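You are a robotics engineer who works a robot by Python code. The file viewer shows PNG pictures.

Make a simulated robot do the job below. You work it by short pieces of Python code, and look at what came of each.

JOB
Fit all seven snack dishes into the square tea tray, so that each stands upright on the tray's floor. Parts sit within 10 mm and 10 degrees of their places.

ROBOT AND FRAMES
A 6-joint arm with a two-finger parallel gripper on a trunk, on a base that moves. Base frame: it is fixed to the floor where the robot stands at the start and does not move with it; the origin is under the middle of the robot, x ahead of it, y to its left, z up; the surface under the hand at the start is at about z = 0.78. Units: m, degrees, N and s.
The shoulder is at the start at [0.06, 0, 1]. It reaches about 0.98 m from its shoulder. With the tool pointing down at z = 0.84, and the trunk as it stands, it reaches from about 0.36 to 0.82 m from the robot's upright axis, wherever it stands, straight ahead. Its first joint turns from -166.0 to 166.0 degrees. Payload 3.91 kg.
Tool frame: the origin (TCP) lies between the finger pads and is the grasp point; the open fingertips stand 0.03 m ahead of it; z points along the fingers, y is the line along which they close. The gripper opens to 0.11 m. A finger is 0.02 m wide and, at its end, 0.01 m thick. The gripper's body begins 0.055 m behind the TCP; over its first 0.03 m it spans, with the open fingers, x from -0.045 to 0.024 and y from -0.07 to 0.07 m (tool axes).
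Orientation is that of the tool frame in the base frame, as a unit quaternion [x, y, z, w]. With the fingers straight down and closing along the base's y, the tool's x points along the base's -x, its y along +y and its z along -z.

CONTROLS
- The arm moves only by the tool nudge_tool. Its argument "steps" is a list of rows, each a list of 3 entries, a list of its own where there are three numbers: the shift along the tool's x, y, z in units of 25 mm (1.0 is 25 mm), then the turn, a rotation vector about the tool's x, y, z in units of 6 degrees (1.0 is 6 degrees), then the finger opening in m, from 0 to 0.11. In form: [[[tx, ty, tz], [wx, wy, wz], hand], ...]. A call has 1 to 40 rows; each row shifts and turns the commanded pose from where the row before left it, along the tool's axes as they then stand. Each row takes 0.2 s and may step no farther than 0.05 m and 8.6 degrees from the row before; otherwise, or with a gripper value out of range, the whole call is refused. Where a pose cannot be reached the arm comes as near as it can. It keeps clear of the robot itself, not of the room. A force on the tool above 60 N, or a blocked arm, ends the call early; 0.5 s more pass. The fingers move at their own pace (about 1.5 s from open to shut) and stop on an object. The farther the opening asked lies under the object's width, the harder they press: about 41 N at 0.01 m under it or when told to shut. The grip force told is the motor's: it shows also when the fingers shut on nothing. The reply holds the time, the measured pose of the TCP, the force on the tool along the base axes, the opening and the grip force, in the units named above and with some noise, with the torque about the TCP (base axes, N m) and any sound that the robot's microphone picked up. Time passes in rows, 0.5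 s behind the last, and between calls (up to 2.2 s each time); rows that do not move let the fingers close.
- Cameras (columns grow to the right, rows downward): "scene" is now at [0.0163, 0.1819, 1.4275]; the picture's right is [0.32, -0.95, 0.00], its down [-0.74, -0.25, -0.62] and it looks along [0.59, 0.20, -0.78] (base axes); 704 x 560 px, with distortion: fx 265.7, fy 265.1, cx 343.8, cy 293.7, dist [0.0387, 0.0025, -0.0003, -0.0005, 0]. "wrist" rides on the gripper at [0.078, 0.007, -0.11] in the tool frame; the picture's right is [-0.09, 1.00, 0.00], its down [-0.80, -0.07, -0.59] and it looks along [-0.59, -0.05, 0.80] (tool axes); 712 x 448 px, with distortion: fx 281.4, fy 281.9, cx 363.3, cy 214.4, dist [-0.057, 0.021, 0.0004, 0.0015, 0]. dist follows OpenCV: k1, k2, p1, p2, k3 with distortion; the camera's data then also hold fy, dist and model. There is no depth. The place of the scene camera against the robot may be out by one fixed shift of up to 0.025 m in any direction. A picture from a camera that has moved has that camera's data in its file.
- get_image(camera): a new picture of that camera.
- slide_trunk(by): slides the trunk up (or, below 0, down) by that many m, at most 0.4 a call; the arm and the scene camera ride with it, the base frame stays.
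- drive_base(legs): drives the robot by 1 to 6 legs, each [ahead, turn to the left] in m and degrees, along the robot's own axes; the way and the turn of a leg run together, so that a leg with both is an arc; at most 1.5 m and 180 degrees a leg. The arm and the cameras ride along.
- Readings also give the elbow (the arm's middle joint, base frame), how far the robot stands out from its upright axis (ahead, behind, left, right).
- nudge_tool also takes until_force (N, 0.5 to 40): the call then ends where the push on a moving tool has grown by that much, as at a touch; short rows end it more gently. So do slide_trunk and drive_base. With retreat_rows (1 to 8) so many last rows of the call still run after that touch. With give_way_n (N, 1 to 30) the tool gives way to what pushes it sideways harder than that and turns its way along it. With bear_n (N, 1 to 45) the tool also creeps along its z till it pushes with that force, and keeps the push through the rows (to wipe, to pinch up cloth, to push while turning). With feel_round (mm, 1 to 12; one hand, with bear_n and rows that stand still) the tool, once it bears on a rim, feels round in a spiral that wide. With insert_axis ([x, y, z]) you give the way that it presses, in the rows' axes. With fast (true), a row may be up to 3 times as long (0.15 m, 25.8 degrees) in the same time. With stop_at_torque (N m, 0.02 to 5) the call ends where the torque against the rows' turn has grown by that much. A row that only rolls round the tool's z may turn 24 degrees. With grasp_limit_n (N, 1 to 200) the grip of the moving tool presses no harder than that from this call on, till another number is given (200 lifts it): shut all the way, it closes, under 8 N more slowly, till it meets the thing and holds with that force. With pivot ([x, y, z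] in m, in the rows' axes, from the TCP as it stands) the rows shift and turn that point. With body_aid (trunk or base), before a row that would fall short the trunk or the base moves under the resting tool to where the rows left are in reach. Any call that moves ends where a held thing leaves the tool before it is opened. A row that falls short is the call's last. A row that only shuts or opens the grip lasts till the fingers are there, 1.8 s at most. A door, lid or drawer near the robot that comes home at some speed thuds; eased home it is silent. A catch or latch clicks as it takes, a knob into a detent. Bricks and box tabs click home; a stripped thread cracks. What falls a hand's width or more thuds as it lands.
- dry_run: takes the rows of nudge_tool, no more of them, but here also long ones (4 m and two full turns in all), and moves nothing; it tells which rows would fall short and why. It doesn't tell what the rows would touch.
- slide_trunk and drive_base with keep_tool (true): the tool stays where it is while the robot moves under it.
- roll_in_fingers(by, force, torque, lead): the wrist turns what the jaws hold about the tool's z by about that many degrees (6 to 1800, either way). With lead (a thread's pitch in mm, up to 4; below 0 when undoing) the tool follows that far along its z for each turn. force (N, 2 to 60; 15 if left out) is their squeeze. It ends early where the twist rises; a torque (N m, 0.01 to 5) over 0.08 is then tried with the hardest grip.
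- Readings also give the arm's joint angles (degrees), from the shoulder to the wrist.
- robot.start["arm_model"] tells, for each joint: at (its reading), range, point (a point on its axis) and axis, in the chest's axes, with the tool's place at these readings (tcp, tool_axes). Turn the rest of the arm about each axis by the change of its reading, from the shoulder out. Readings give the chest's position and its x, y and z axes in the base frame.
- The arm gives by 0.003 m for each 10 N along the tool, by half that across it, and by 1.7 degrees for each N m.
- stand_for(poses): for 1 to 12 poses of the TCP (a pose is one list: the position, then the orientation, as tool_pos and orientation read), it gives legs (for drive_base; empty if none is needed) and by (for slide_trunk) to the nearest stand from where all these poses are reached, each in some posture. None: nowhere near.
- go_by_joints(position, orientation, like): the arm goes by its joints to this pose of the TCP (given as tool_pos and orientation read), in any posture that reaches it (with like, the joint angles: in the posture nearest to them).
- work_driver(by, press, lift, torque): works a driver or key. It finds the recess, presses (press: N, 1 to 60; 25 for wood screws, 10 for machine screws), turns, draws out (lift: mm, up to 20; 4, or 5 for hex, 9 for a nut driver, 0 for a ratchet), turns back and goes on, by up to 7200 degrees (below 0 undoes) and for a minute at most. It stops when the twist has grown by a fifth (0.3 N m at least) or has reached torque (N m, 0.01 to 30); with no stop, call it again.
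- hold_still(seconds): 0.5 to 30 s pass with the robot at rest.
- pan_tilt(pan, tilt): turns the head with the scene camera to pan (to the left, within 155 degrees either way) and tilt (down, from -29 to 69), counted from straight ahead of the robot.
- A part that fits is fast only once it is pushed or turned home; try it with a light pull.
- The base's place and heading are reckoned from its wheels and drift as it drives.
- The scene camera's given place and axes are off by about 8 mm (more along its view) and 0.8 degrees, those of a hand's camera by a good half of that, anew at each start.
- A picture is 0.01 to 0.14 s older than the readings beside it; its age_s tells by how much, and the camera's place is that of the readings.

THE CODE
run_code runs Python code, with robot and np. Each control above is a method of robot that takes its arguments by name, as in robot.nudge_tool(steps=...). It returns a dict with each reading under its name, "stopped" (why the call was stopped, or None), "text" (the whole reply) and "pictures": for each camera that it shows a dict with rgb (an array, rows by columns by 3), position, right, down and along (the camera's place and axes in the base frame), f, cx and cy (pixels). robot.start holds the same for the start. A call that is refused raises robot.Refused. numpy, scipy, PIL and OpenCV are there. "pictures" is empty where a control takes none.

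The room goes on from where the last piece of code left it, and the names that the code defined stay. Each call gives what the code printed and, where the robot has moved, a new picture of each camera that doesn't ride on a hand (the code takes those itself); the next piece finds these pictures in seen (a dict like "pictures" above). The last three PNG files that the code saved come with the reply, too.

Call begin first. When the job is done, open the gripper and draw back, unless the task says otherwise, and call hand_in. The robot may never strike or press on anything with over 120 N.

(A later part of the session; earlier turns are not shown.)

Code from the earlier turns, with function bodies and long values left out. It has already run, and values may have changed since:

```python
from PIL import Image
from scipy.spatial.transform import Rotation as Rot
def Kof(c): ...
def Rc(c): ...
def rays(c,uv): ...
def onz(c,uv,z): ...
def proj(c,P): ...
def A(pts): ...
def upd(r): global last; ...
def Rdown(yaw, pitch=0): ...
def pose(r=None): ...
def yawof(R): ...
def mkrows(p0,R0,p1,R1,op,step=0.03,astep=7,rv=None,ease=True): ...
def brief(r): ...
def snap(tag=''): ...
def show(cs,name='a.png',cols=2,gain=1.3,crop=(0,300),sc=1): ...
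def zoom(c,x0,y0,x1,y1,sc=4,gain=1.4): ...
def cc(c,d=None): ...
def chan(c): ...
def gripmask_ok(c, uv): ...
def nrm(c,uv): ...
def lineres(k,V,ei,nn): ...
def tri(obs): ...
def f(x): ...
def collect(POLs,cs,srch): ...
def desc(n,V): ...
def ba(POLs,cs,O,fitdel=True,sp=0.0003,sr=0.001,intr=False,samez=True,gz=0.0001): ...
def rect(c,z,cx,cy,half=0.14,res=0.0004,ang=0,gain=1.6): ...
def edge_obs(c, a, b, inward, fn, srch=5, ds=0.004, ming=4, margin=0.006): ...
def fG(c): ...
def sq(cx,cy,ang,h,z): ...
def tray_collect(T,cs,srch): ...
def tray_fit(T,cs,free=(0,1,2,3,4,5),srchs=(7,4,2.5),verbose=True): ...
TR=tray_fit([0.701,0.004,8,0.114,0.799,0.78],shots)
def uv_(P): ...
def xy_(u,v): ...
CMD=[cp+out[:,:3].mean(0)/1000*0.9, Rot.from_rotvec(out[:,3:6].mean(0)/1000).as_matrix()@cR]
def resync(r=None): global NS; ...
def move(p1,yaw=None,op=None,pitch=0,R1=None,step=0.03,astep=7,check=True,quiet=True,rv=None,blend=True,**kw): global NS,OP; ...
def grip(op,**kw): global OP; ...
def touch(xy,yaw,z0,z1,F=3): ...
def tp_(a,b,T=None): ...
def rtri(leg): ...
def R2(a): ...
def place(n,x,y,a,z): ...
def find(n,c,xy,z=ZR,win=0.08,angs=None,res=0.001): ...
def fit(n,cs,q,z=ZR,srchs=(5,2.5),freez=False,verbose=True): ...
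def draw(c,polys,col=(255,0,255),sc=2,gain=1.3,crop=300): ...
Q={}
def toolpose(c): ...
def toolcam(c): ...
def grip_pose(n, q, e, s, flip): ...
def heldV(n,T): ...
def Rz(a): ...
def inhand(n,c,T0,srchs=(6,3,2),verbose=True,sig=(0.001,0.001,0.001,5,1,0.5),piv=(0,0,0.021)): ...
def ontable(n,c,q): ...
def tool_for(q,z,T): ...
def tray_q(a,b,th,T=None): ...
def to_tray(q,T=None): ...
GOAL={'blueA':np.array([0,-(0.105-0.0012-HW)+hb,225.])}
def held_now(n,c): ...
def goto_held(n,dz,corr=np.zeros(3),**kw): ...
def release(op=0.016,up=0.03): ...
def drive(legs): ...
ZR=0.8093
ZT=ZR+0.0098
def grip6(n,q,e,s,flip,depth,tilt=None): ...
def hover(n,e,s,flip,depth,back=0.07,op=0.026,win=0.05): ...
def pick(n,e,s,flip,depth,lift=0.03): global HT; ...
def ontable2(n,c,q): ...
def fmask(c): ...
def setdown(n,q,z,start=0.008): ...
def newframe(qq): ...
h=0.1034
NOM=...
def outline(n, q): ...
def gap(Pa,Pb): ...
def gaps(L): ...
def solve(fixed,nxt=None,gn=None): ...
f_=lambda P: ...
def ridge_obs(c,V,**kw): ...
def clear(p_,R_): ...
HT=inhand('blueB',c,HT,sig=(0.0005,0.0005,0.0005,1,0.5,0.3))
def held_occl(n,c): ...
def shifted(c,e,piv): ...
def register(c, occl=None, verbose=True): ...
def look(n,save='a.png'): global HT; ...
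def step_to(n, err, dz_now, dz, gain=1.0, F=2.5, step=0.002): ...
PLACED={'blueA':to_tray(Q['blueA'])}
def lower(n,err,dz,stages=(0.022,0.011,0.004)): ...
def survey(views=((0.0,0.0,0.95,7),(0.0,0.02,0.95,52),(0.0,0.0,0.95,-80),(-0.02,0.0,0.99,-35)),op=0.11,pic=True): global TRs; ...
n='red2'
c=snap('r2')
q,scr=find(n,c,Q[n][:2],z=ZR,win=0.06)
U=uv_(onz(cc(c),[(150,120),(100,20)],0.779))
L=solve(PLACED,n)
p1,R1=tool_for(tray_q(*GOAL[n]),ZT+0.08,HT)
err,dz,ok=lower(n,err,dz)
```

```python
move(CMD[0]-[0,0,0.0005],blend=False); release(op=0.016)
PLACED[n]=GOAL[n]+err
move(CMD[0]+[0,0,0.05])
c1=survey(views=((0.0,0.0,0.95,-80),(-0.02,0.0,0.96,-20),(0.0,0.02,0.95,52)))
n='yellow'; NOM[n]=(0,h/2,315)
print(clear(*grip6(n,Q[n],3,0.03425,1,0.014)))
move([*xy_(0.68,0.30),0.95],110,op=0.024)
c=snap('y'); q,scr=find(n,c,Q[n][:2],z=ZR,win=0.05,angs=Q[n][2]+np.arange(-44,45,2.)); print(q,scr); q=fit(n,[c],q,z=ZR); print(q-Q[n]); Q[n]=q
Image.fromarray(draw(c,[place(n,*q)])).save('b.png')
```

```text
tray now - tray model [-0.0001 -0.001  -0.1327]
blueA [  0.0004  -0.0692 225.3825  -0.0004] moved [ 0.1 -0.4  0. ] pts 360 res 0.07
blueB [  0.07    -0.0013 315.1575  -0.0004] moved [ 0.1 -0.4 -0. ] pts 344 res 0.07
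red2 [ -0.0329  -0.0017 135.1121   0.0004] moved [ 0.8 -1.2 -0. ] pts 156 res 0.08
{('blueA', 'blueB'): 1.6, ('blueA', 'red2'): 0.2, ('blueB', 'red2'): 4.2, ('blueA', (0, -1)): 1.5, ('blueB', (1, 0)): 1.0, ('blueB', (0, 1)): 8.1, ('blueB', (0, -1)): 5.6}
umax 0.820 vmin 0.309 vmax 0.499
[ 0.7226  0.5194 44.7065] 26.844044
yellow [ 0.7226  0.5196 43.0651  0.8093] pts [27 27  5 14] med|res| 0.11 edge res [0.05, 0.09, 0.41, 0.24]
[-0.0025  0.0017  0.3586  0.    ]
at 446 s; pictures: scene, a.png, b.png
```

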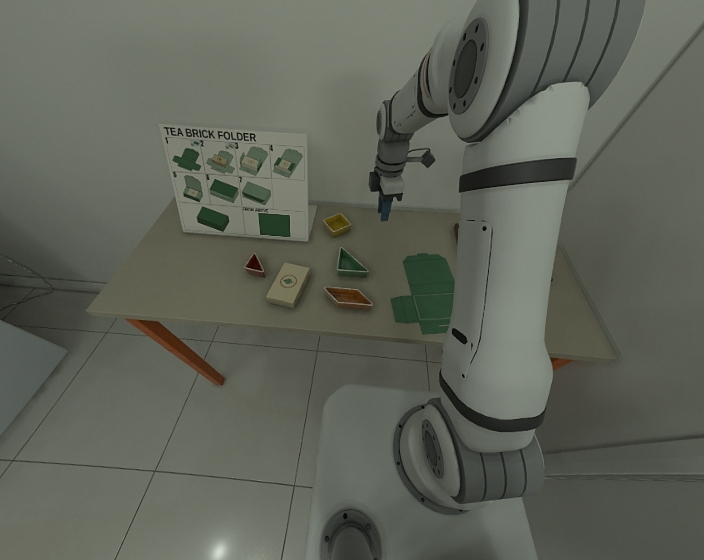

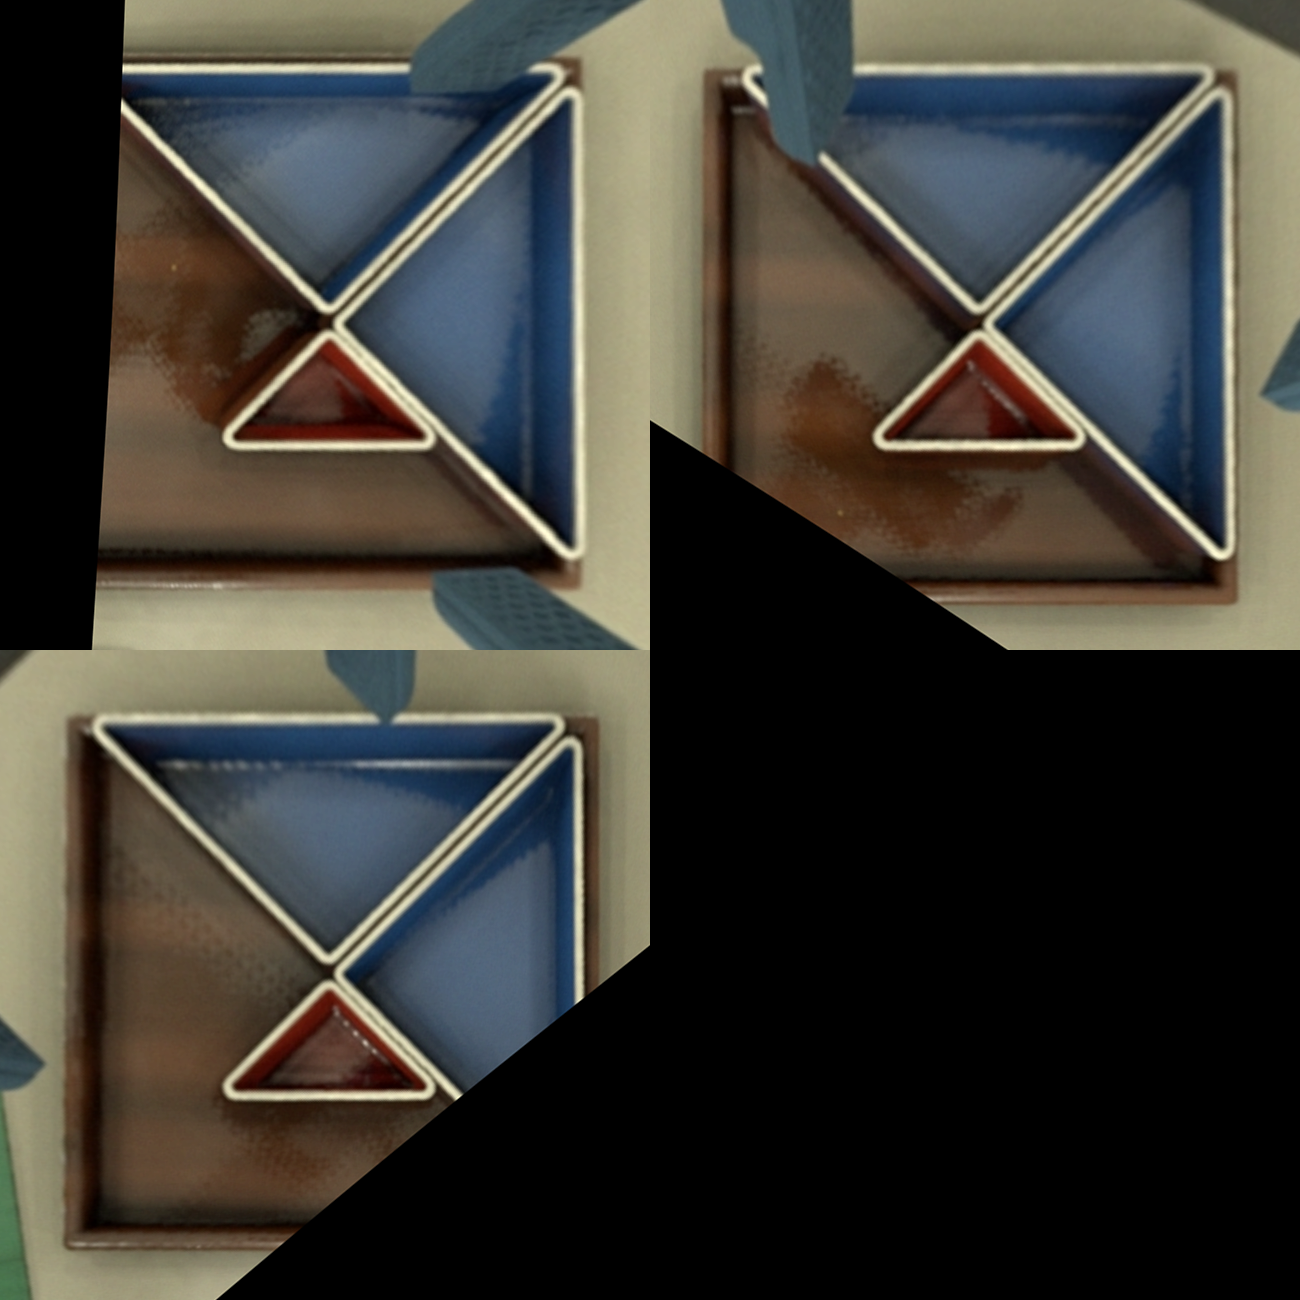

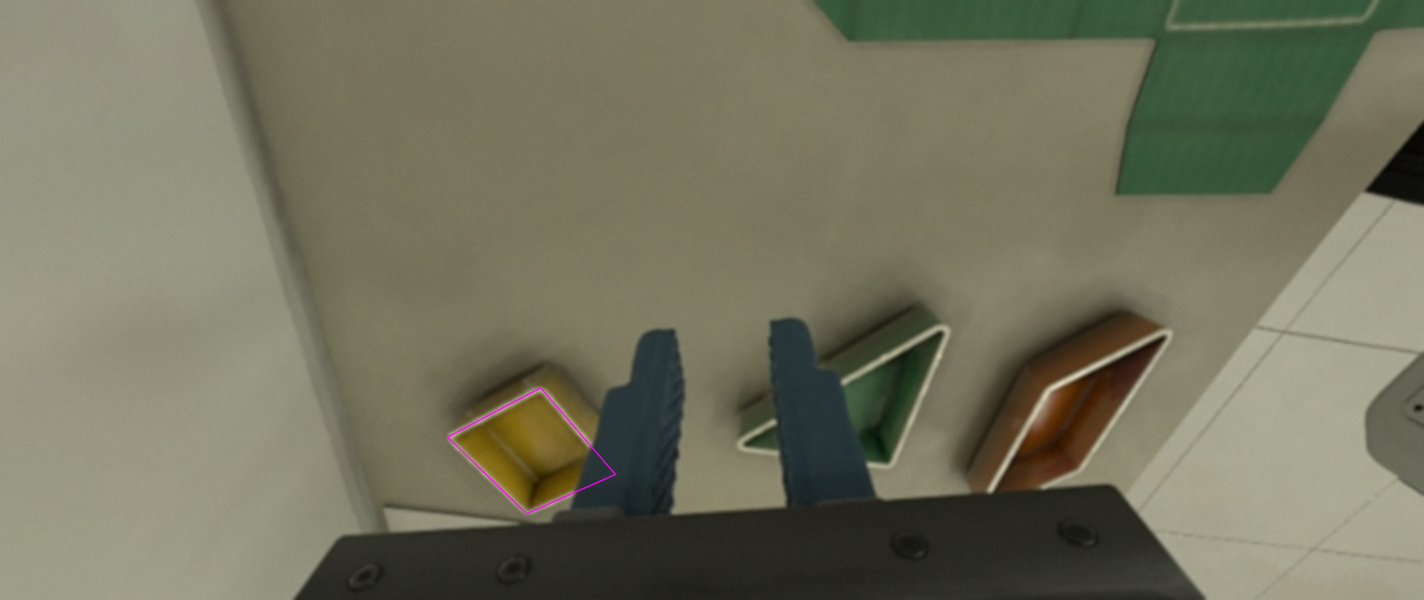

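```python
def retray(Tn):
    global TR
    W={m:tray_q(*PLACED[m][:3]) for m in PLACED}; TR=np.array(Tn)
    for m in W: PLACED[m]=to_tray(W[m])
retray(TR+np.r_[(TRs[:3]-TR[:3])*0.8,0,0,0])
assert hover(n,3,0.03425,1,0.014,op=0.024,back=0.06,win=0.03)
pick(n,3,0.03425,1,0.014)
L=solve(PLACED,n); GOAL[n]=L[n]+[0,0,0.25]; print(GOAL[n])
move(CMD[0]+[0,-0.015,0.05],step=0.015)
move([*xy_(0.70,0.25),0.92],step=0.025)
p1,R1=tool_for(tray_q(*GOAL[n]),ZT+0.08,HT); print(clear(p1,R1))
move(p1,R1=R1,step=0.02,astep=6)
goto_held(n,0.037,step=0.008,until_force=3)
err,dz=look(n,'c.png')
```

```text
found [ 0.7211  0.5181 43.0651] 32.61618
yellow [ 0.7211  0.5182 43.051   0.8093] pts [27 27  9 27] med|res| 0.07 edge res [0.06, 0.03, 0.3, 0.02]
shift [-0.0015 -0.0014 -0.014   0.    ]
yellow [ 0.7204  0.5185 43.2734  0.8093] pts [27 27  9 27] med|res| 0.12 edge res [0.05, 0.08, 1.03, 0.09]
yellow [ 0.721   0.5172 43.1005  0.8093] pts [27 27  9 27] med|res| 0.32 edge res [0.05, -0.66, 0.62, -0.32]
in hand: d(mm) [-0.23 -0.04  0.11] d(deg) [-0.28 -0.37 -0.01] pts [53 53 17 53] res [0.18, -0.32, 0.33, -0.2] med 0.27 t [ 0.0008 -0.0329  0.0186] up [ 0.0114 -0.084  -0.9964] yaw -90.23
wall point in tool [0.001  0.0012 0.0157]
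tcp [0.6948 0.4927 0.826 ] yaw 133.02 z-axis [ 0.0617  0.0517 -0.9968] F [-0.3, -1.0, -0.1] op 0.0031 ff 41.2 j [-20.4, 49.7, 0.0, 78.7, 1.3, 47.2, -107.3] stopped: None
tcp [0.6947 0.493  0.8568] yaw 133.02 z-axis [ 0.0617  0.0517 -0.9968] F [-0.3, -0.5, -0.7] op 0.0031 ff 41.5 j [-20.4, 47.2, 0.0, 78.1, 1.3, 50.2, -107.2] stopped: None
mean force [-0.02, 0.08, -0.84] [-0.01, -0.01, 0.01]
in hand: d(mm) [-0.51  0.9  -0.32] d(deg) [ 0.13 -0.52 -0.21] pts [53 53 26  9] res [0.01, -0.03, 0.03, -0.0] med 0.08 t [ 0.0002 -0.0332  0.0182] up [ 0.0202 -0.0819 -0.9965] yaw -90.48
{('blueA', 'blueB'): np.float64(1.6), ('blueA', 'red2'): np.float64(0.2), ('blueA', 'orange'): np.float64(2.3), ('blueB', 'yellow'): np.float64(2.3), ('blueB', 'red1'): np.float64(2.3), ('red2', 'yellow'): np.float64(1.7), ('red2', 'orange'): np.float64(2.8), ('yellow', 'red1'): np.float64(2.3), ('yellow', 'green'): np.float64(2.8), ('orange', 'green'): np.float64(2.3), ('blueA', 'yellow'): np.float64(3.3), ('blueB', 'red2'): np.float64(4.2), ('blueA', (0, -1)): np.float64(2.1), ('blueB', (1, 0)): np.float64(0.7), ('blueB', (0, 1)): np.float64(7.1), ('blueB', (0, -1)): np.float64(6.5), ('red1', (0, 1)): np.float64(2.2), ('red1', (1, 0)): np.float64(5.7), ('orange', (-1, 0)): np.float64(2.8), ('orange', (0, -1)): np.float64(6.8), ('green', (-1, 0)): np.float64(2.4), ('green', (0, 1)): np.float64(2.4)}
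[  0.0008   0.0516 315.25  ]
umax 0.755 vmin -0.076 vmax 0.101
in hand: d(mm) [0.03 0.05 0.01] d(deg) [-0.03  0.38  0.12] pts [53 53 26  9] res [-0.02, 0.02, -0.14, 0.06] med 0.11 t [ 0.0003 -0.0332  0.0182] up [ 0.0137 -0.0824 -0.9965] yaw -90.33
register mm [0.8 0.2 0. ] deg [-0.   -0.   -0.04] {'blueA': [(21, -0.3), (35, 0.0), (59, 0.1)], 'blueB': [(59, -0.1), (74, -0.1), (3, -0.3)], 'red2': [(22, -0.1), (27, 0.1), (20, -0.2)]}
dz 0.0378 err mm/deg [ 0.71 -0.42 -0.14] up [0.0066 0.0089 1.    ] F [0.2, 0.06, -1.41] gaps {'blueB': 1.5, 'red2': 2.0, 'blueA': 2.9}
at 469 s; pictures: scene, b.png, a.png, c.png
```

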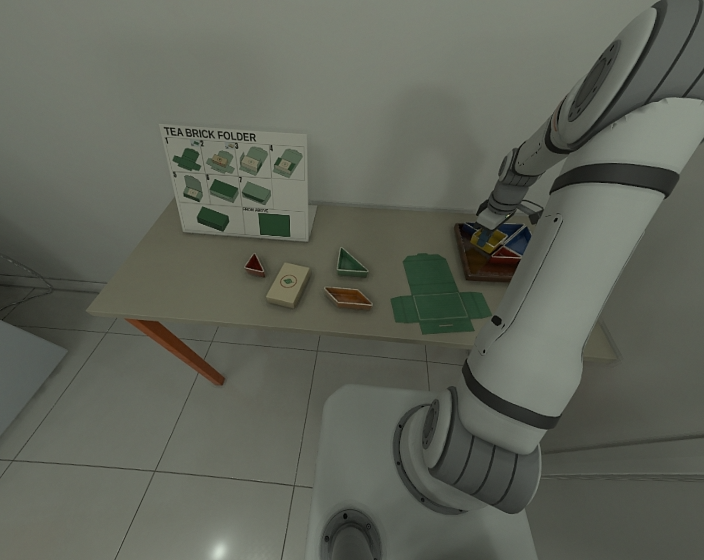

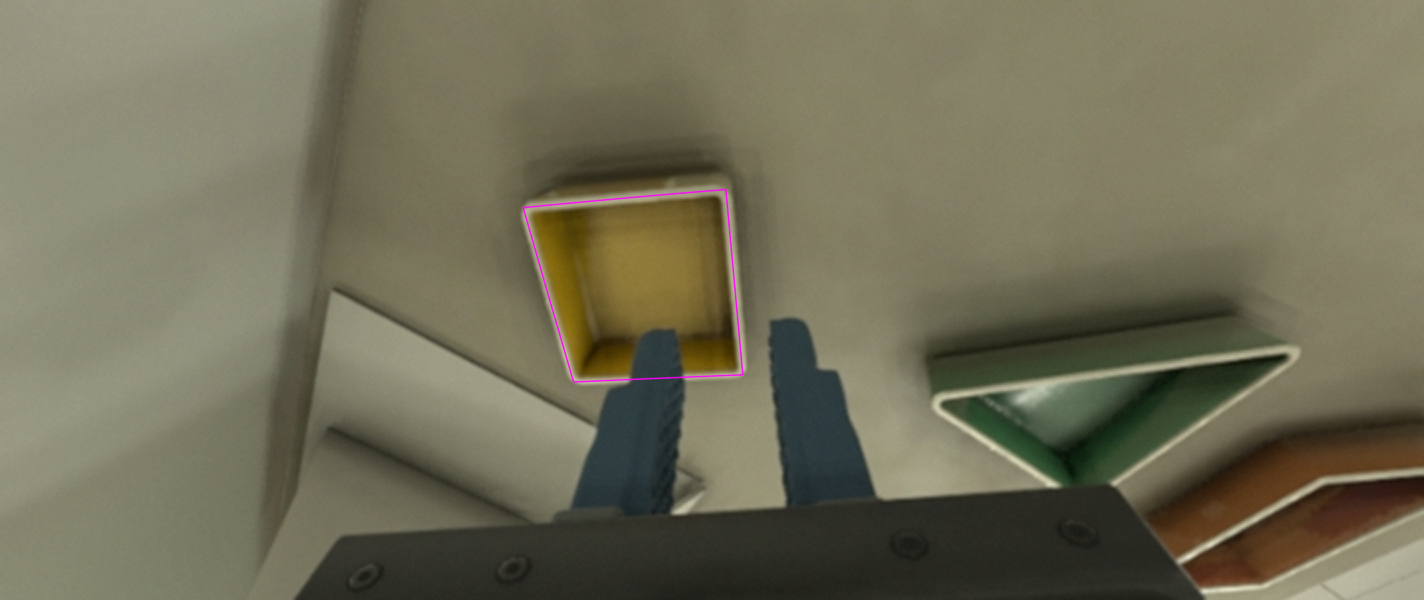

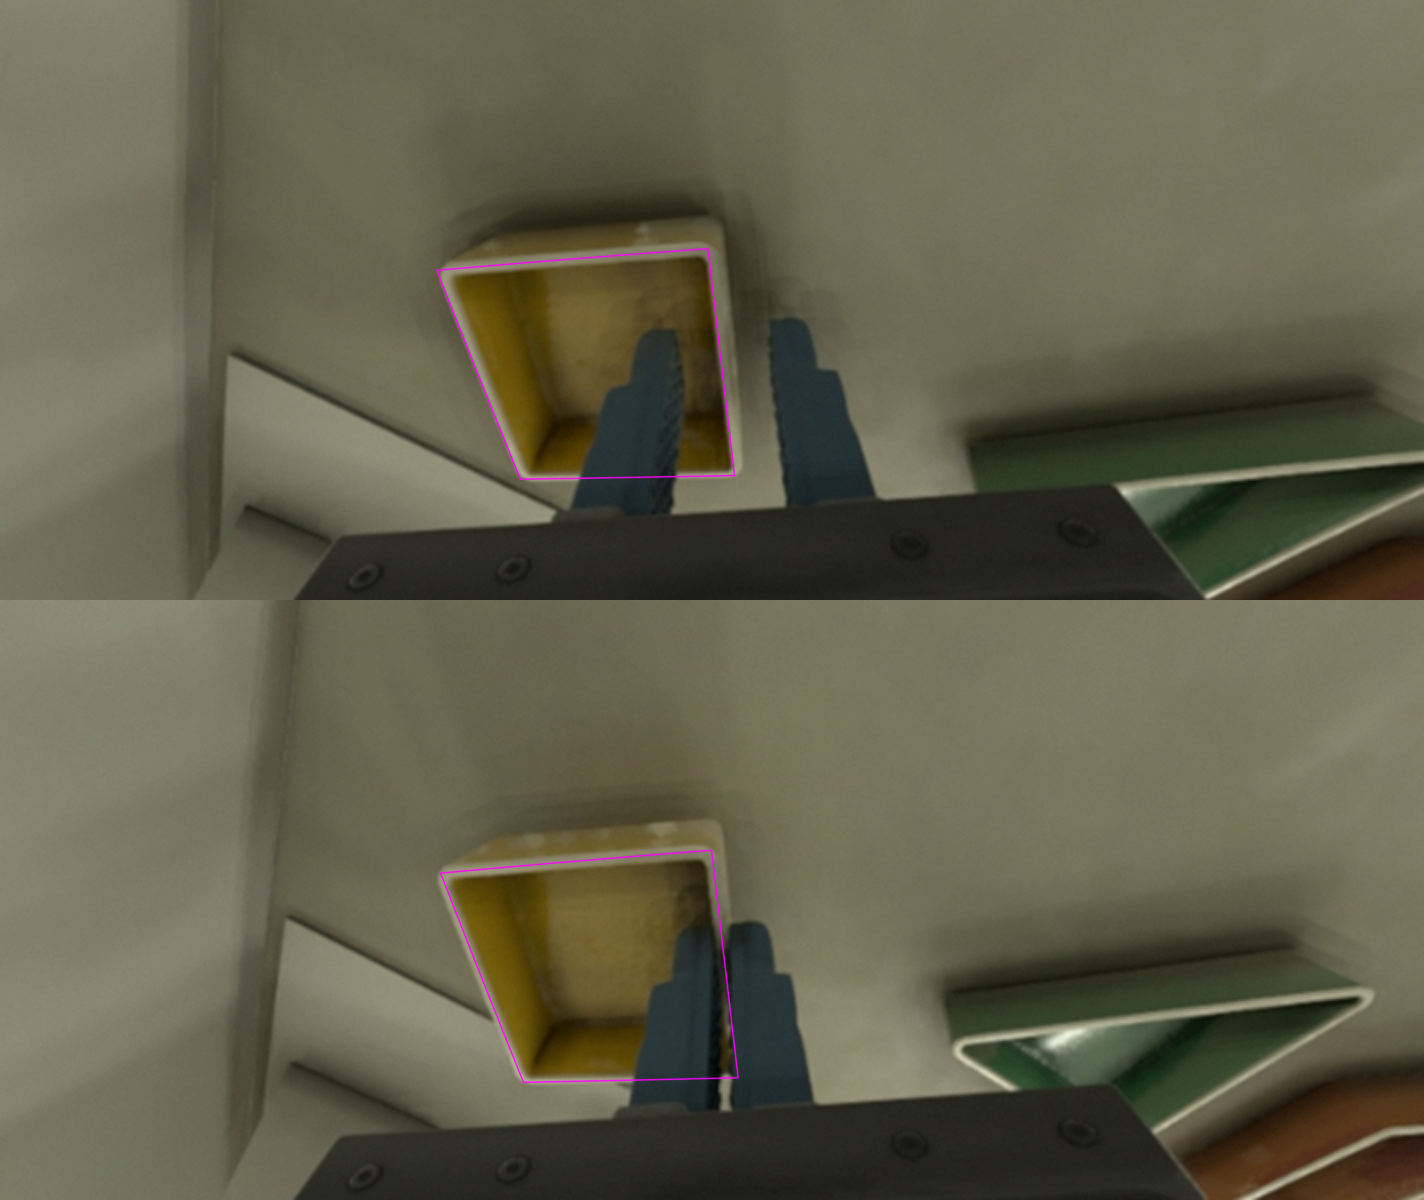

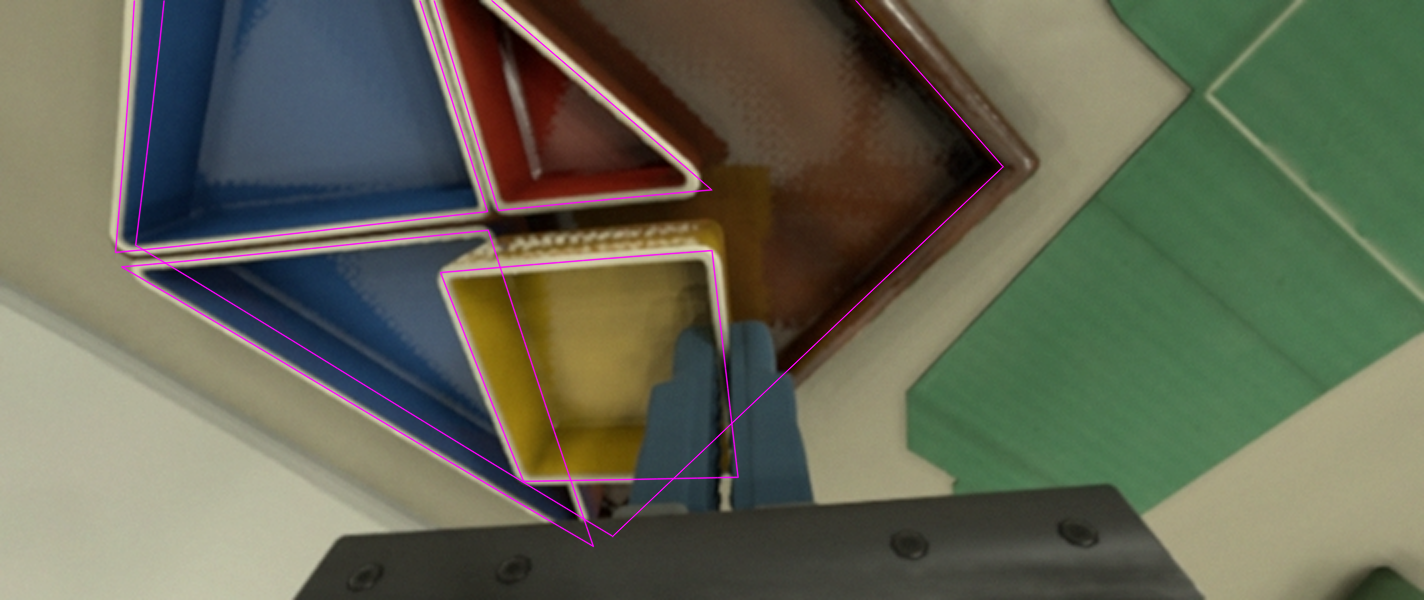

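```python
GOAL[n]=GOAL[n]+[0.0002,-0.0004,0]; err=err-[0.0002,-0.0004,0]
err,dz,ok=lower(n,err,dz); print(ok)
```

```text
in hand: d(mm) [-0.    0.   -0.01] d(deg) [-0.    0.11  0.04] pts [53 53 26  9] res [0.01, 0.01, -0.14, 0.03] med 0.10 t [ 0.0003 -0.0332  0.0182] up [ 0.0118 -0.0824 -0.9965] yaw -90.28
register mm [-0.2  0.8  0.5] deg [-0.04 -0.02 -0.08] {'blueA': [(21, -0.3), (34, -0.0), (59, 0.1)], 'blueB': [(59, -0.1), (65, -0.1), (3, -0.4)], 'red2': [(22, -0.1), (26, 0.1), (20, -0.2)]}
dz 0.0221 err mm/deg [ 0.73  0.89 -0.19] up [0.0068 0.0092 1.    ] F [-0.04, 0.2, -0.96] gaps {'blueB': 2.0, 'red2': 2.8, 'blueA': 3.8}
in hand: d(mm) [ 0.    0.   -0.03] d(deg) [-0.   -0.02 -0.  ] pts [53 53 26  9] res [0.03, -0.0, -0.13, 0.02] med 0.11 t [ 0.0003 -0.0332  0.0181] up [ 0.0122 -0.0824 -0.9965] yaw -90.28
register mm [-0.4 -0.4  0.6] deg [-0.   -0.03 -0.07] {'blueA': [(21, -0.3), (31, 0.0), (59, 0.0)], 'blueB': [(59, -0.1), (57, -0.1), (3, -0.1)], 'red2': [(27, -0.0), (20, -0.3)]}
dz 0.0111 err mm/deg [ 0.16 -0.59 -0.14] up [0.0051 0.0099 1.    ] F [0.04, 0.46, -0.83] gaps {'blueB': 1.4, 'red2': 1.4, 'blueA': 2.3}
in hand: d(mm) [ 0.01  0.   -0.03] d(deg) [-0.03  0.02 -0.  ] pts [53 53 26  9] res [0.03, 0.0, -0.16, 0.0] med 0.11 t [ 0.0003 -0.0332  0.0181] up [ 0.0119 -0.083  -0.9965] yaw -90.28
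register mm [ 0.3 -1.   0.6] deg [-0.03 -0.02  0.05] {'blueA': [(21, -0.3), (59, -0.0)], 'blueB': [(59, -0.1), (51, -0.1), (3, -0.2)], 'red2': [(27, 0.0), (20, -0.3)]}
dz 0.0033 err mm/deg [-0.27 -0.68 -0.17] up [0.0069 0.0083 1.    ] F [-0.2, -0.47, -0.87] gaps {'blueB': 1.6, 'red2': 1.0, 'blueA': 2.2}
tcp [0.6684 0.0744 0.8364] yaw 51.95 z-axis [ 0.0485 -0.0675 -0.9965] F [-1.2, -0.4, -1.5] op 0.0031 ff 40.7 j [17.2, 39.0, 0.0, 98.4, -5.3, 39.1, -59.1] stopped: stopped in row 5: the force on the tool changed by as much as was asked; the commanded pose now lies on the row's line, as far along as the tool got
in hand: d(mm) [ 0.01  0.01 -0.02] d(deg) [-0.01  0.02 -0.  ] pts [53 53 26  9] res [0.02, 0.02, -0.16, 0.01] med 0.11 t [ 0.0004 -0.0332  0.0181] up [ 0.0115 -0.0831 -0.9965] yaw -90.28
register mm [-0.1 -0.5  1.1] deg [-0.02 -0.05 -0.  ] {'blueA': [(21, -0.4), (59, -0.0)], 'blueB': [(59, -0.0), (50, -0.1), (3, -0.0)], 'red2': [(27, -0.0), (20, -0.3)]}
dz 0.0016 err mm/deg [-0.5  -0.29 -0.15] up [0.0068 0.0099 1.    ] F [0.31, 0.14, -1.46] gaps {'blueB': 2.1, 'red2': 1.1, 'blueA': 2.6}
True
at 480 s; pictures: scene, a.png
```

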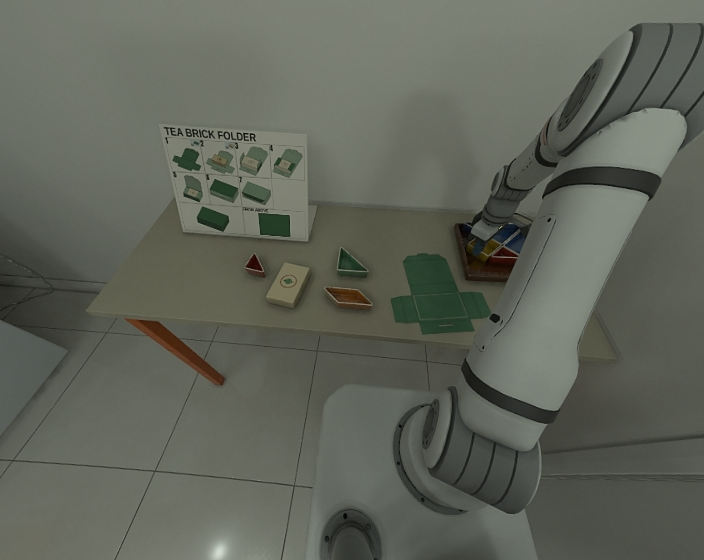

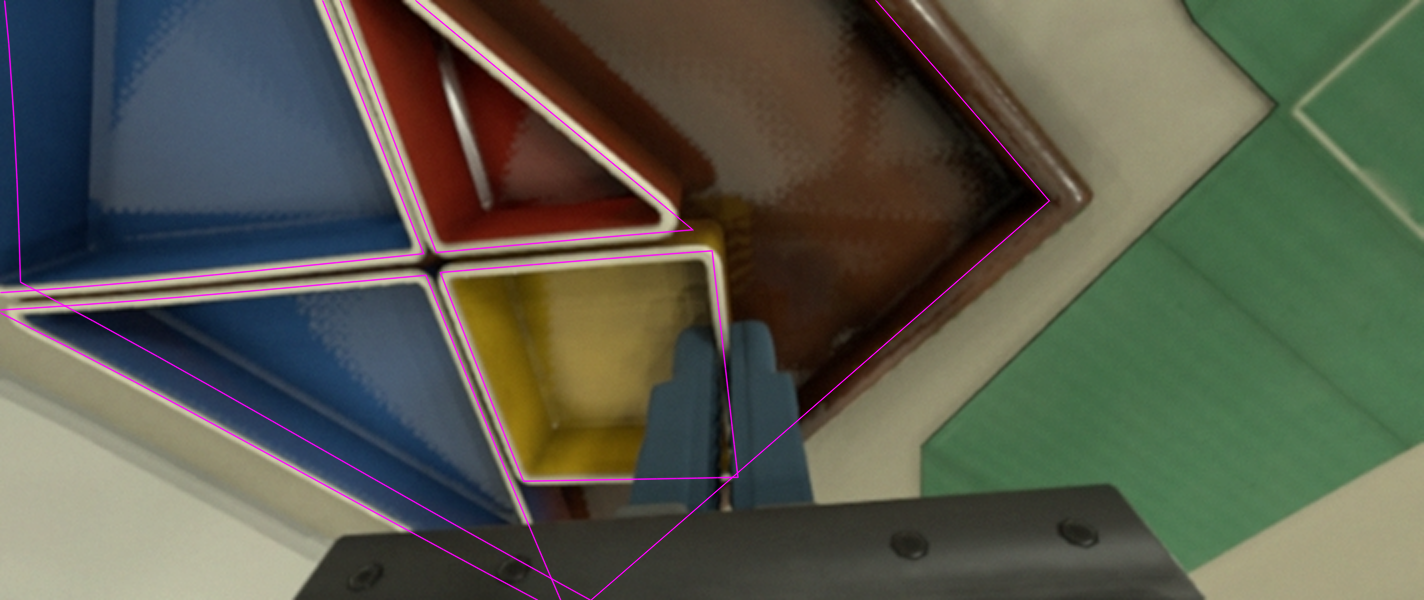

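```python
def settle(maxn=5):
    f0=None
    for i in range(maxn):
        move(CMD[0]-[0,0,0.0006],blend=False); f=upd(robot.hold_still(seconds=0.8))['mean force']; print('settle',f)
        if f[2]>0.4: return True
    return False
assert settle()
err,dz=look(n,None)
release(op=0.016); PLACED[n]=GOAL[n]+err
move(CMD[0]+[0,0,0.05])
c1=survey(views=((0.0,0.03,0.95,52),(-0.02,0.02,0.96,-10),(0.0,0.02,0.95,-80),(0.0,0.04,0.96,110)))
```

```text
settle [-0.27, 0.05, -0.47]
settle [-0.64, -0.35, 2.58]
in hand: d(mm) [-0.01 -0.   -0.03] d(deg) [-0.01 -0.06 -0.  ] pts [53 53 26  8] res [0.03, -0.01, -0.1, 0.02] med 0.10 t [ 0.0004 -0.0332  0.0181] up [ 0.0126 -0.0834 -0.9965] yaw -90.29
register mm [-0.2 -0.6  0.4] deg [-0.01 -0.03 -0.03] {'blueA': [(21, -0.4), (59, -0.0)], 'blueB': [(59, -0.1), (51, -0.1), (3, -0.1)], 'red2': [(27, 0.0), (20, -0.3)]}
dz 0.0013 err mm/deg [-0.44 -0.2  -0.14] up [0.0042 0.0066 1.    ] F [-0.67, -0.1, 2.76] gaps {'blueB': 2.1, 'red2': 1.2, 'blueA': 2.7}
tray now - tray model [-0.0002 -0.0004 -0.0647]
blueA [  0.0005  -0.0685 225.5316  -0.    ] moved [-0.2 -0.1  0. ] pts 372 res 0.08
blueB [  0.0699  -0.0005 315.3258  -0.0002] moved [-0.3 -0.1  0.1] pts 460 res 0.07
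red2 [ -0.033   -0.0011 135.2254   0.0007] moved [-0.3 -0.1  0. ] pts 208 res 0.09
yellow [  0.0003   0.0504 314.7499   0.0006] moved [-0.2 -0.6 -0.4] pts 288 res 0.06
{('blueA', 'blueB'): 1.5, ('blueA', 'red2'): 0.2, ('blueB', 'yellow'): 1.4, ('red2', 'yellow'): 0.7, ('blueA', 'yellow'): 2.1, ('blueB', 'red2'): 4.2, ('blueA', (0, -1)): 2.0, ('blueB', (1, 0)): 0.8, ('blueB', (0, 1)): 7.2, ('blueB', (0, -1)): 6.5}
at 503 s; pictures: scene, a.png
```

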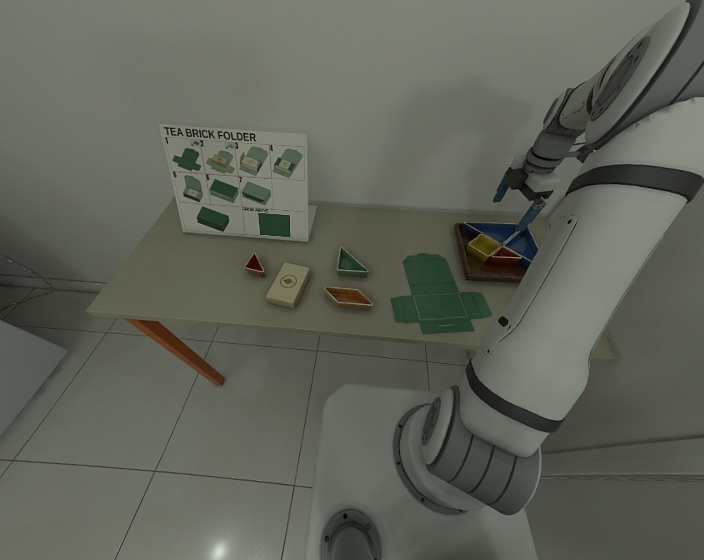

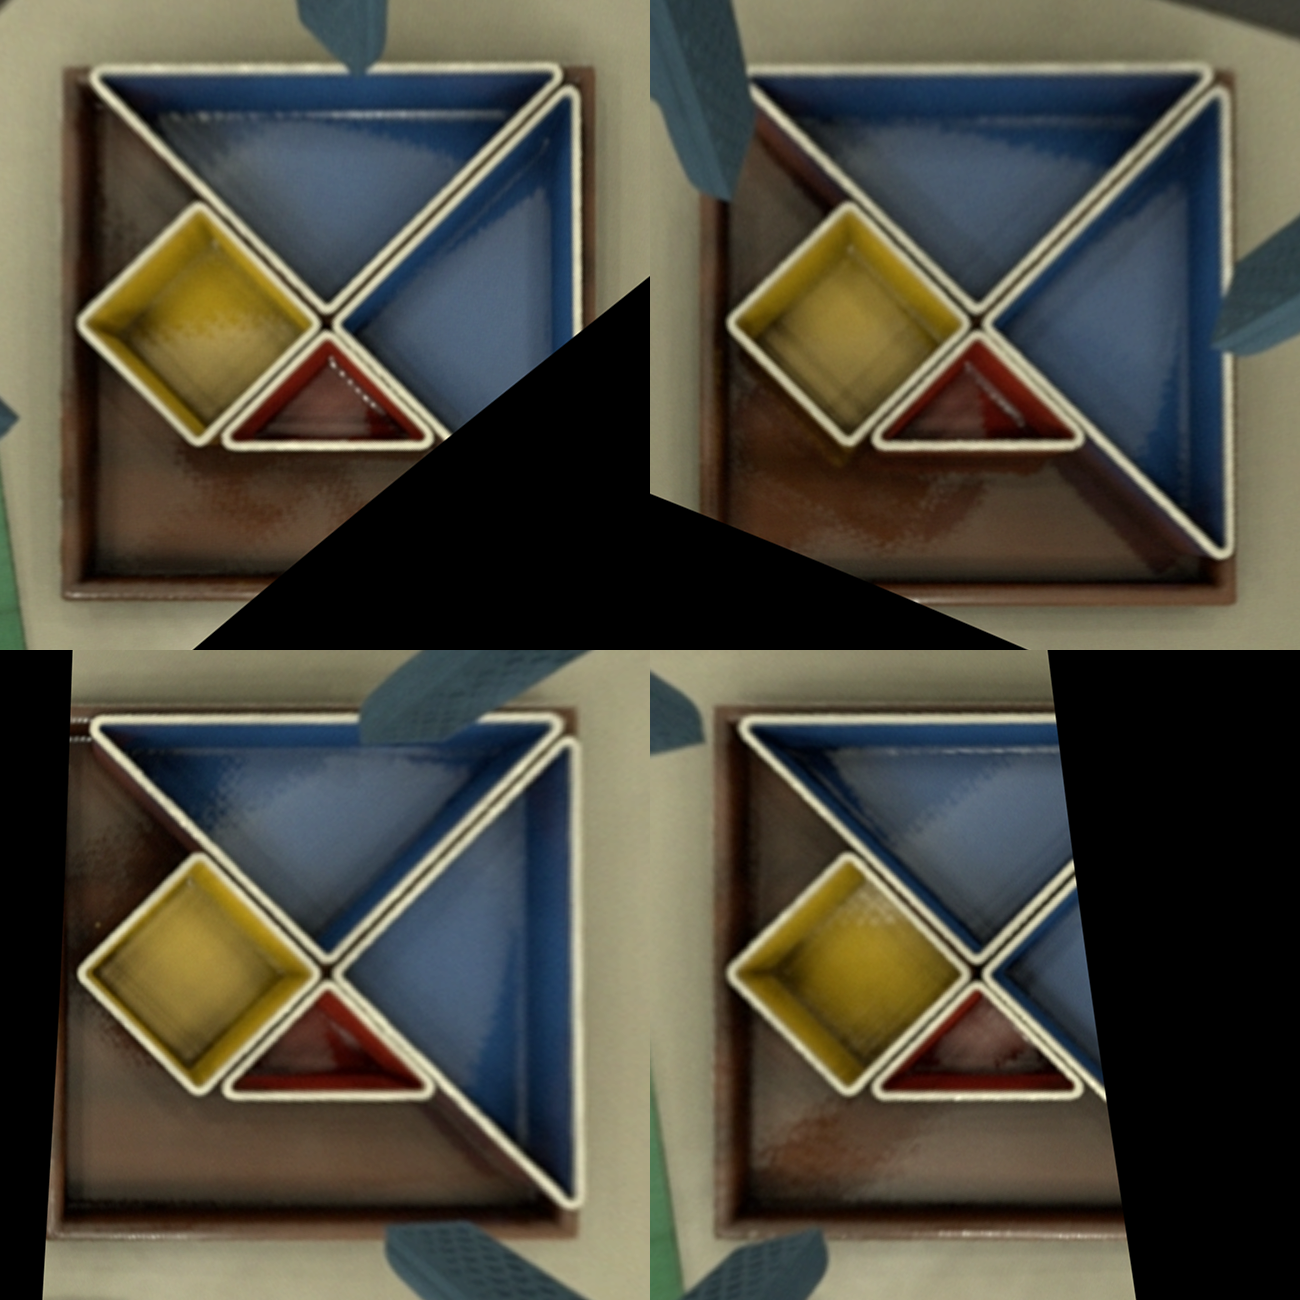

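```python
retray(TR+np.r_[(TRs[:3]-TR[:3])*0.5,0,0,0])
n='red1'; L=solve(PLACED,n); GOAL[n]=L[n]; print(GOAL[n])
move([*xy_(0.55,0.35),0.98],40,op=0.022)
move([*xy_(0.55,0.64),0.95],40); c=snap('r1')
q,scr=find(n,c,xy_(0.56,0.665),z=ZR,win=0.06); Q[n]=fit(n,[c],q,z=ZR); print(scr,uv_(Q[n]))
print(clear(*grip6(n,Q[n],1,0.0457,0,0.010)))
p1,R1=grip6(n,np.r_[tray_q(*GOAL[n]),ZT],1,0.0457,0,0.010); print(clear(p1,R1),yawof(R1))
rv=Rot.from_matrix(R1@CMD[1].T).as_rotvec(); a=np.linalg.norm(rv); print(np.degrees(rv))
if rv[2]>0: rv=rv/a*(a-2*np.pi)
print(robot.dry_run(steps=mkrows(*CMD,p1,R1,0.02,0.05,8,rv=rv))['text'])
Image.fromarray(draw(c,[place(n,*Q[n])])).save('b.png')
```

```text
{('blueA', 'blueB'): np.float64(1.5), ('blueA', 'red2'): np.float64(0.2), ('blueA', 'orange'): np.float64(2.3), ('blueB', 'yellow'): np.float64(1.4), ('blueB', 'red1'): np.float64(2.5), ('red2', 'yellow'): np.float64(0.7), ('red2', 'orange'): np.float64(2.7), ('yellow', 'red1'): np.float64(2.5), ('yellow', 'green'): np.float64(3.2), ('orange', 'green'): np.float64(2.3), ('blueA', 'yellow'): np.float64(2.1), ('blueB', 'red2'): np.float64(4.2), ('blueA', (0, -1)): np.float64(2.1), ('blueB', (1, 0)): np.float64(0.7), ('blueB', (0, 1)): np.float64(7.0), ('blueB', (0, -1)): np.float64(6.7), ('red1', (0, 1)): np.float64(2.4), ('red1', (1, 0)): np.float64(6.5), ('orange', (-1, 0)): np.float64(2.7), ('orange', (0, -1)): np.float64(6.8), ('green', (-1, 0)): np.float64(2.4), ('green', (0, 1)): np.float64(2.4)}
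[ 0.0521  0.0862 45.    ]
red1 [  0.4913   0.7174 264.7367   0.8093] pts [22 33  7] med|res| 0.09 edge res [0.03, 0.07, 0.24]
28.6237 [[0.5613 0.664 ]]
umax 0.656 vmin 0.563 vmax 0.734
umax 0.852 vmin -0.036 vmax 0.121 -172.91852704244613
[ -2.498    5.6396 146.9505]
every row is in reach
at 510 s; pictures: scene, b.png
```

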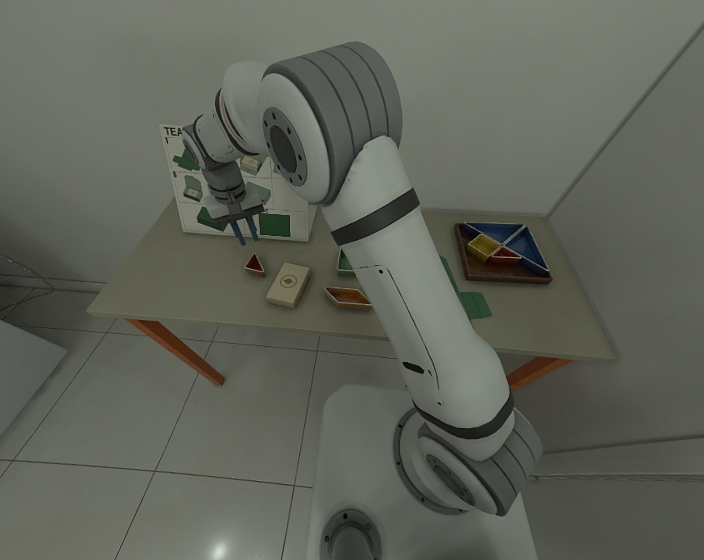

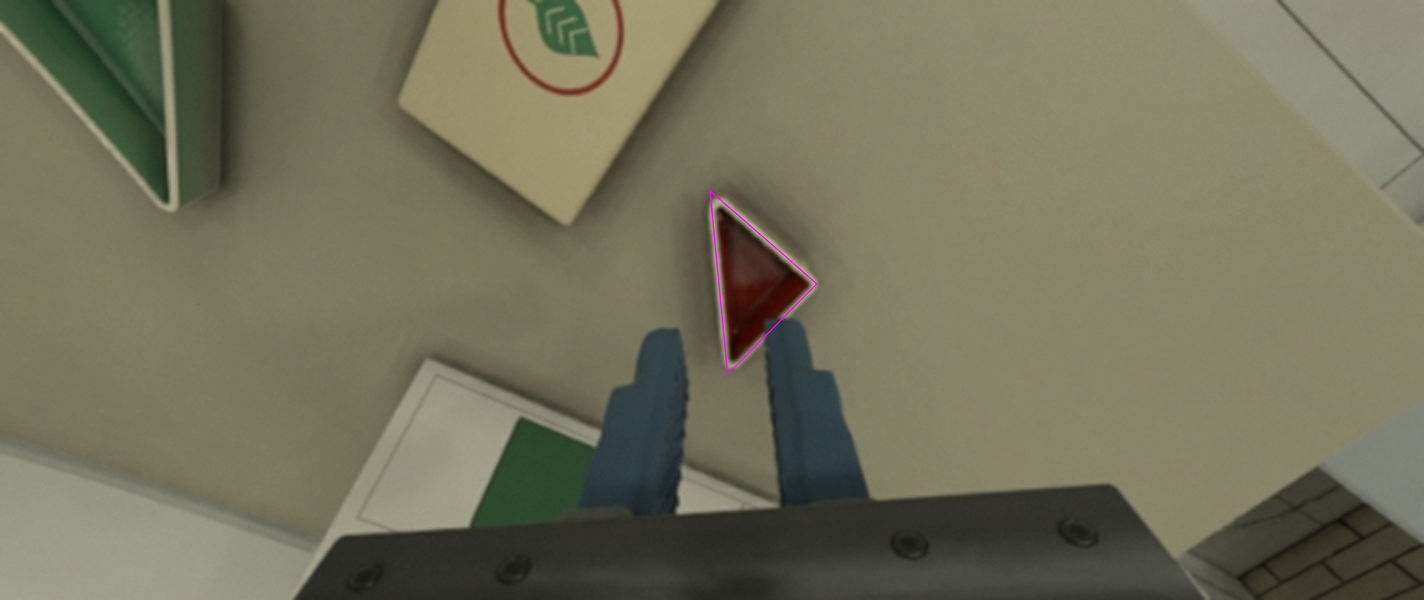

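```python
assert hover(n,1,0.0457,0,0.010,op=0.022,back=0.06,win=0.03)
pick(n,1,0.0457,0,0.010)
print('rim in tool z',heldV(n,HT)[:,2])
move(CMD[0]+[-0.01,0,0.07],step=0.015)
def carry(n,uv,ang,z=0.09):
    p1,R1=tool_for(np.r_[xy_(*uv),ang],ZT+z,HT); return move(p1,R1=R1,step=0.025,astep=6)
carry(n,(0.55,0.35),190); carry(n,(0.63,0.06),100)
p1,R1=tool_for(tray_q(*GOAL[n]),ZT+0.08,HT); print(clear(p1,R1))
move(p1,R1=R1,step=0.02,astep=6,quiet=False)
goto_held(n,0.037,step=0.008,until_force=3)
err,dz=look(n,'c.png')
```

```text
found [  0.4928   0.7189 264.7367] 27.41735
red1 [  0.4926   0.7182 264.5675   0.8093] pts [22 33  8] med|res| 0.06 edge res [0.01, 0.02, -0.0]
shift [ 0.0013  0.0009 -0.1692  0.    ]
red1 [  0.4914   0.719  264.6944   0.8093] pts [22 33  5] med|res| 0.11 edge res [0.06, 0.03, 0.23]
red1 [  0.4928   0.7172 264.6342   0.8093] pts [22 32  5] med|res| 0.13 edge res [0.11, 0.06, 0.82]
in hand: d(mm) [ 0.34  0.07 -1.09] d(deg) [ 0.01 -0.04 -0.04] pts [44 66  9] res [0.05, 0.02, 0.14] med 0.11 t [-0.0012  0.0131  0.0201] up [-0.0026  0.0812 -0.9966] yaw -44.98
wall point in tool [-0.0012 -0.0021  0.0189]
tcp [0.5036 0.704  0.8304] yaw 39.55 z-axis [-0.0489  0.0652 -0.9967] F [0.4, -0.6, -0.5] op 0.0035 ff 41.4 j [-44.6, 48.9, 0.0, 79.5, 5.8, 50.6, 7.6] stopped: None
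tcp [0.5025 0.7035 0.8588] yaw 39.55 z-axis [-0.0489  0.0652 -0.9967] F [0.1, 0.0, -0.9] op 0.0035 ff 40.7 j [-44.6, 46.5, 0.0, 78.9, 5.6, 53.6, 8.0] stopped: None
mean force [-0.14, 0.09, -0.69] [0.0, -0.01, 0.02]
in hand: d(mm) [0.66 0.08 0.01] d(deg) [-0.48 -0.51 -0.09] pts [44 16 25] res [0.12, 0.09, 0.07] med 0.14 t [-0.0005  0.0152  0.02  ] up [ 0.0064  0.0728 -0.9973] yaw -45.07
rim in tool z [0.0222 0.0192 0.0186]
umax 0.852 vmin -0.037 vmax 0.120
tcp [0.7384 0.1113 0.9172] yaw -172.98 z-axis [ 0.0185 -0.073  -0.9972] F [0.4, 0.4, -0.5] op 0.0035 ff 40.7 j [12.4, 41.3, 0.0, 78.9, -4.6, 58.4, 169.0] stopped: None
in hand: d(mm) [ 0.26 -0.15 -0.15] d(deg) [-0.55 -0.35 -0.13] pts [44 16 25] res [0.15, 0.16, 0.1] med 0.17 t [-0.0002  0.0151  0.0197] up [ 0.0127  0.0632 -0.9979] yaw -45.20
register mm [0.2 0.2 0.6] deg [-0.11 -0.04  0.13] {'blueA': [(21, -0.1), (62, -0.3), (59, -0.4)], 'blueB': [(55, -0.4), (85, 0.1), (59, -0.1)], 'red2': [(15, -0.2), (18, 0.1)], 'yellow': [(16, 0.2), (27, -0.1)]}
dz 0.0351 err mm/deg [0.48 2.92 0.43] up [0.0012 0.0133 0.9999] F [0.03, -0.24, -0.62] gaps {'blueB': 4.5, 'yellow': 4.6, (0, 1): -0.9, (1, 0): 6.2}
at 536 s; pictures: scene, b.png, a.png, c.png
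```

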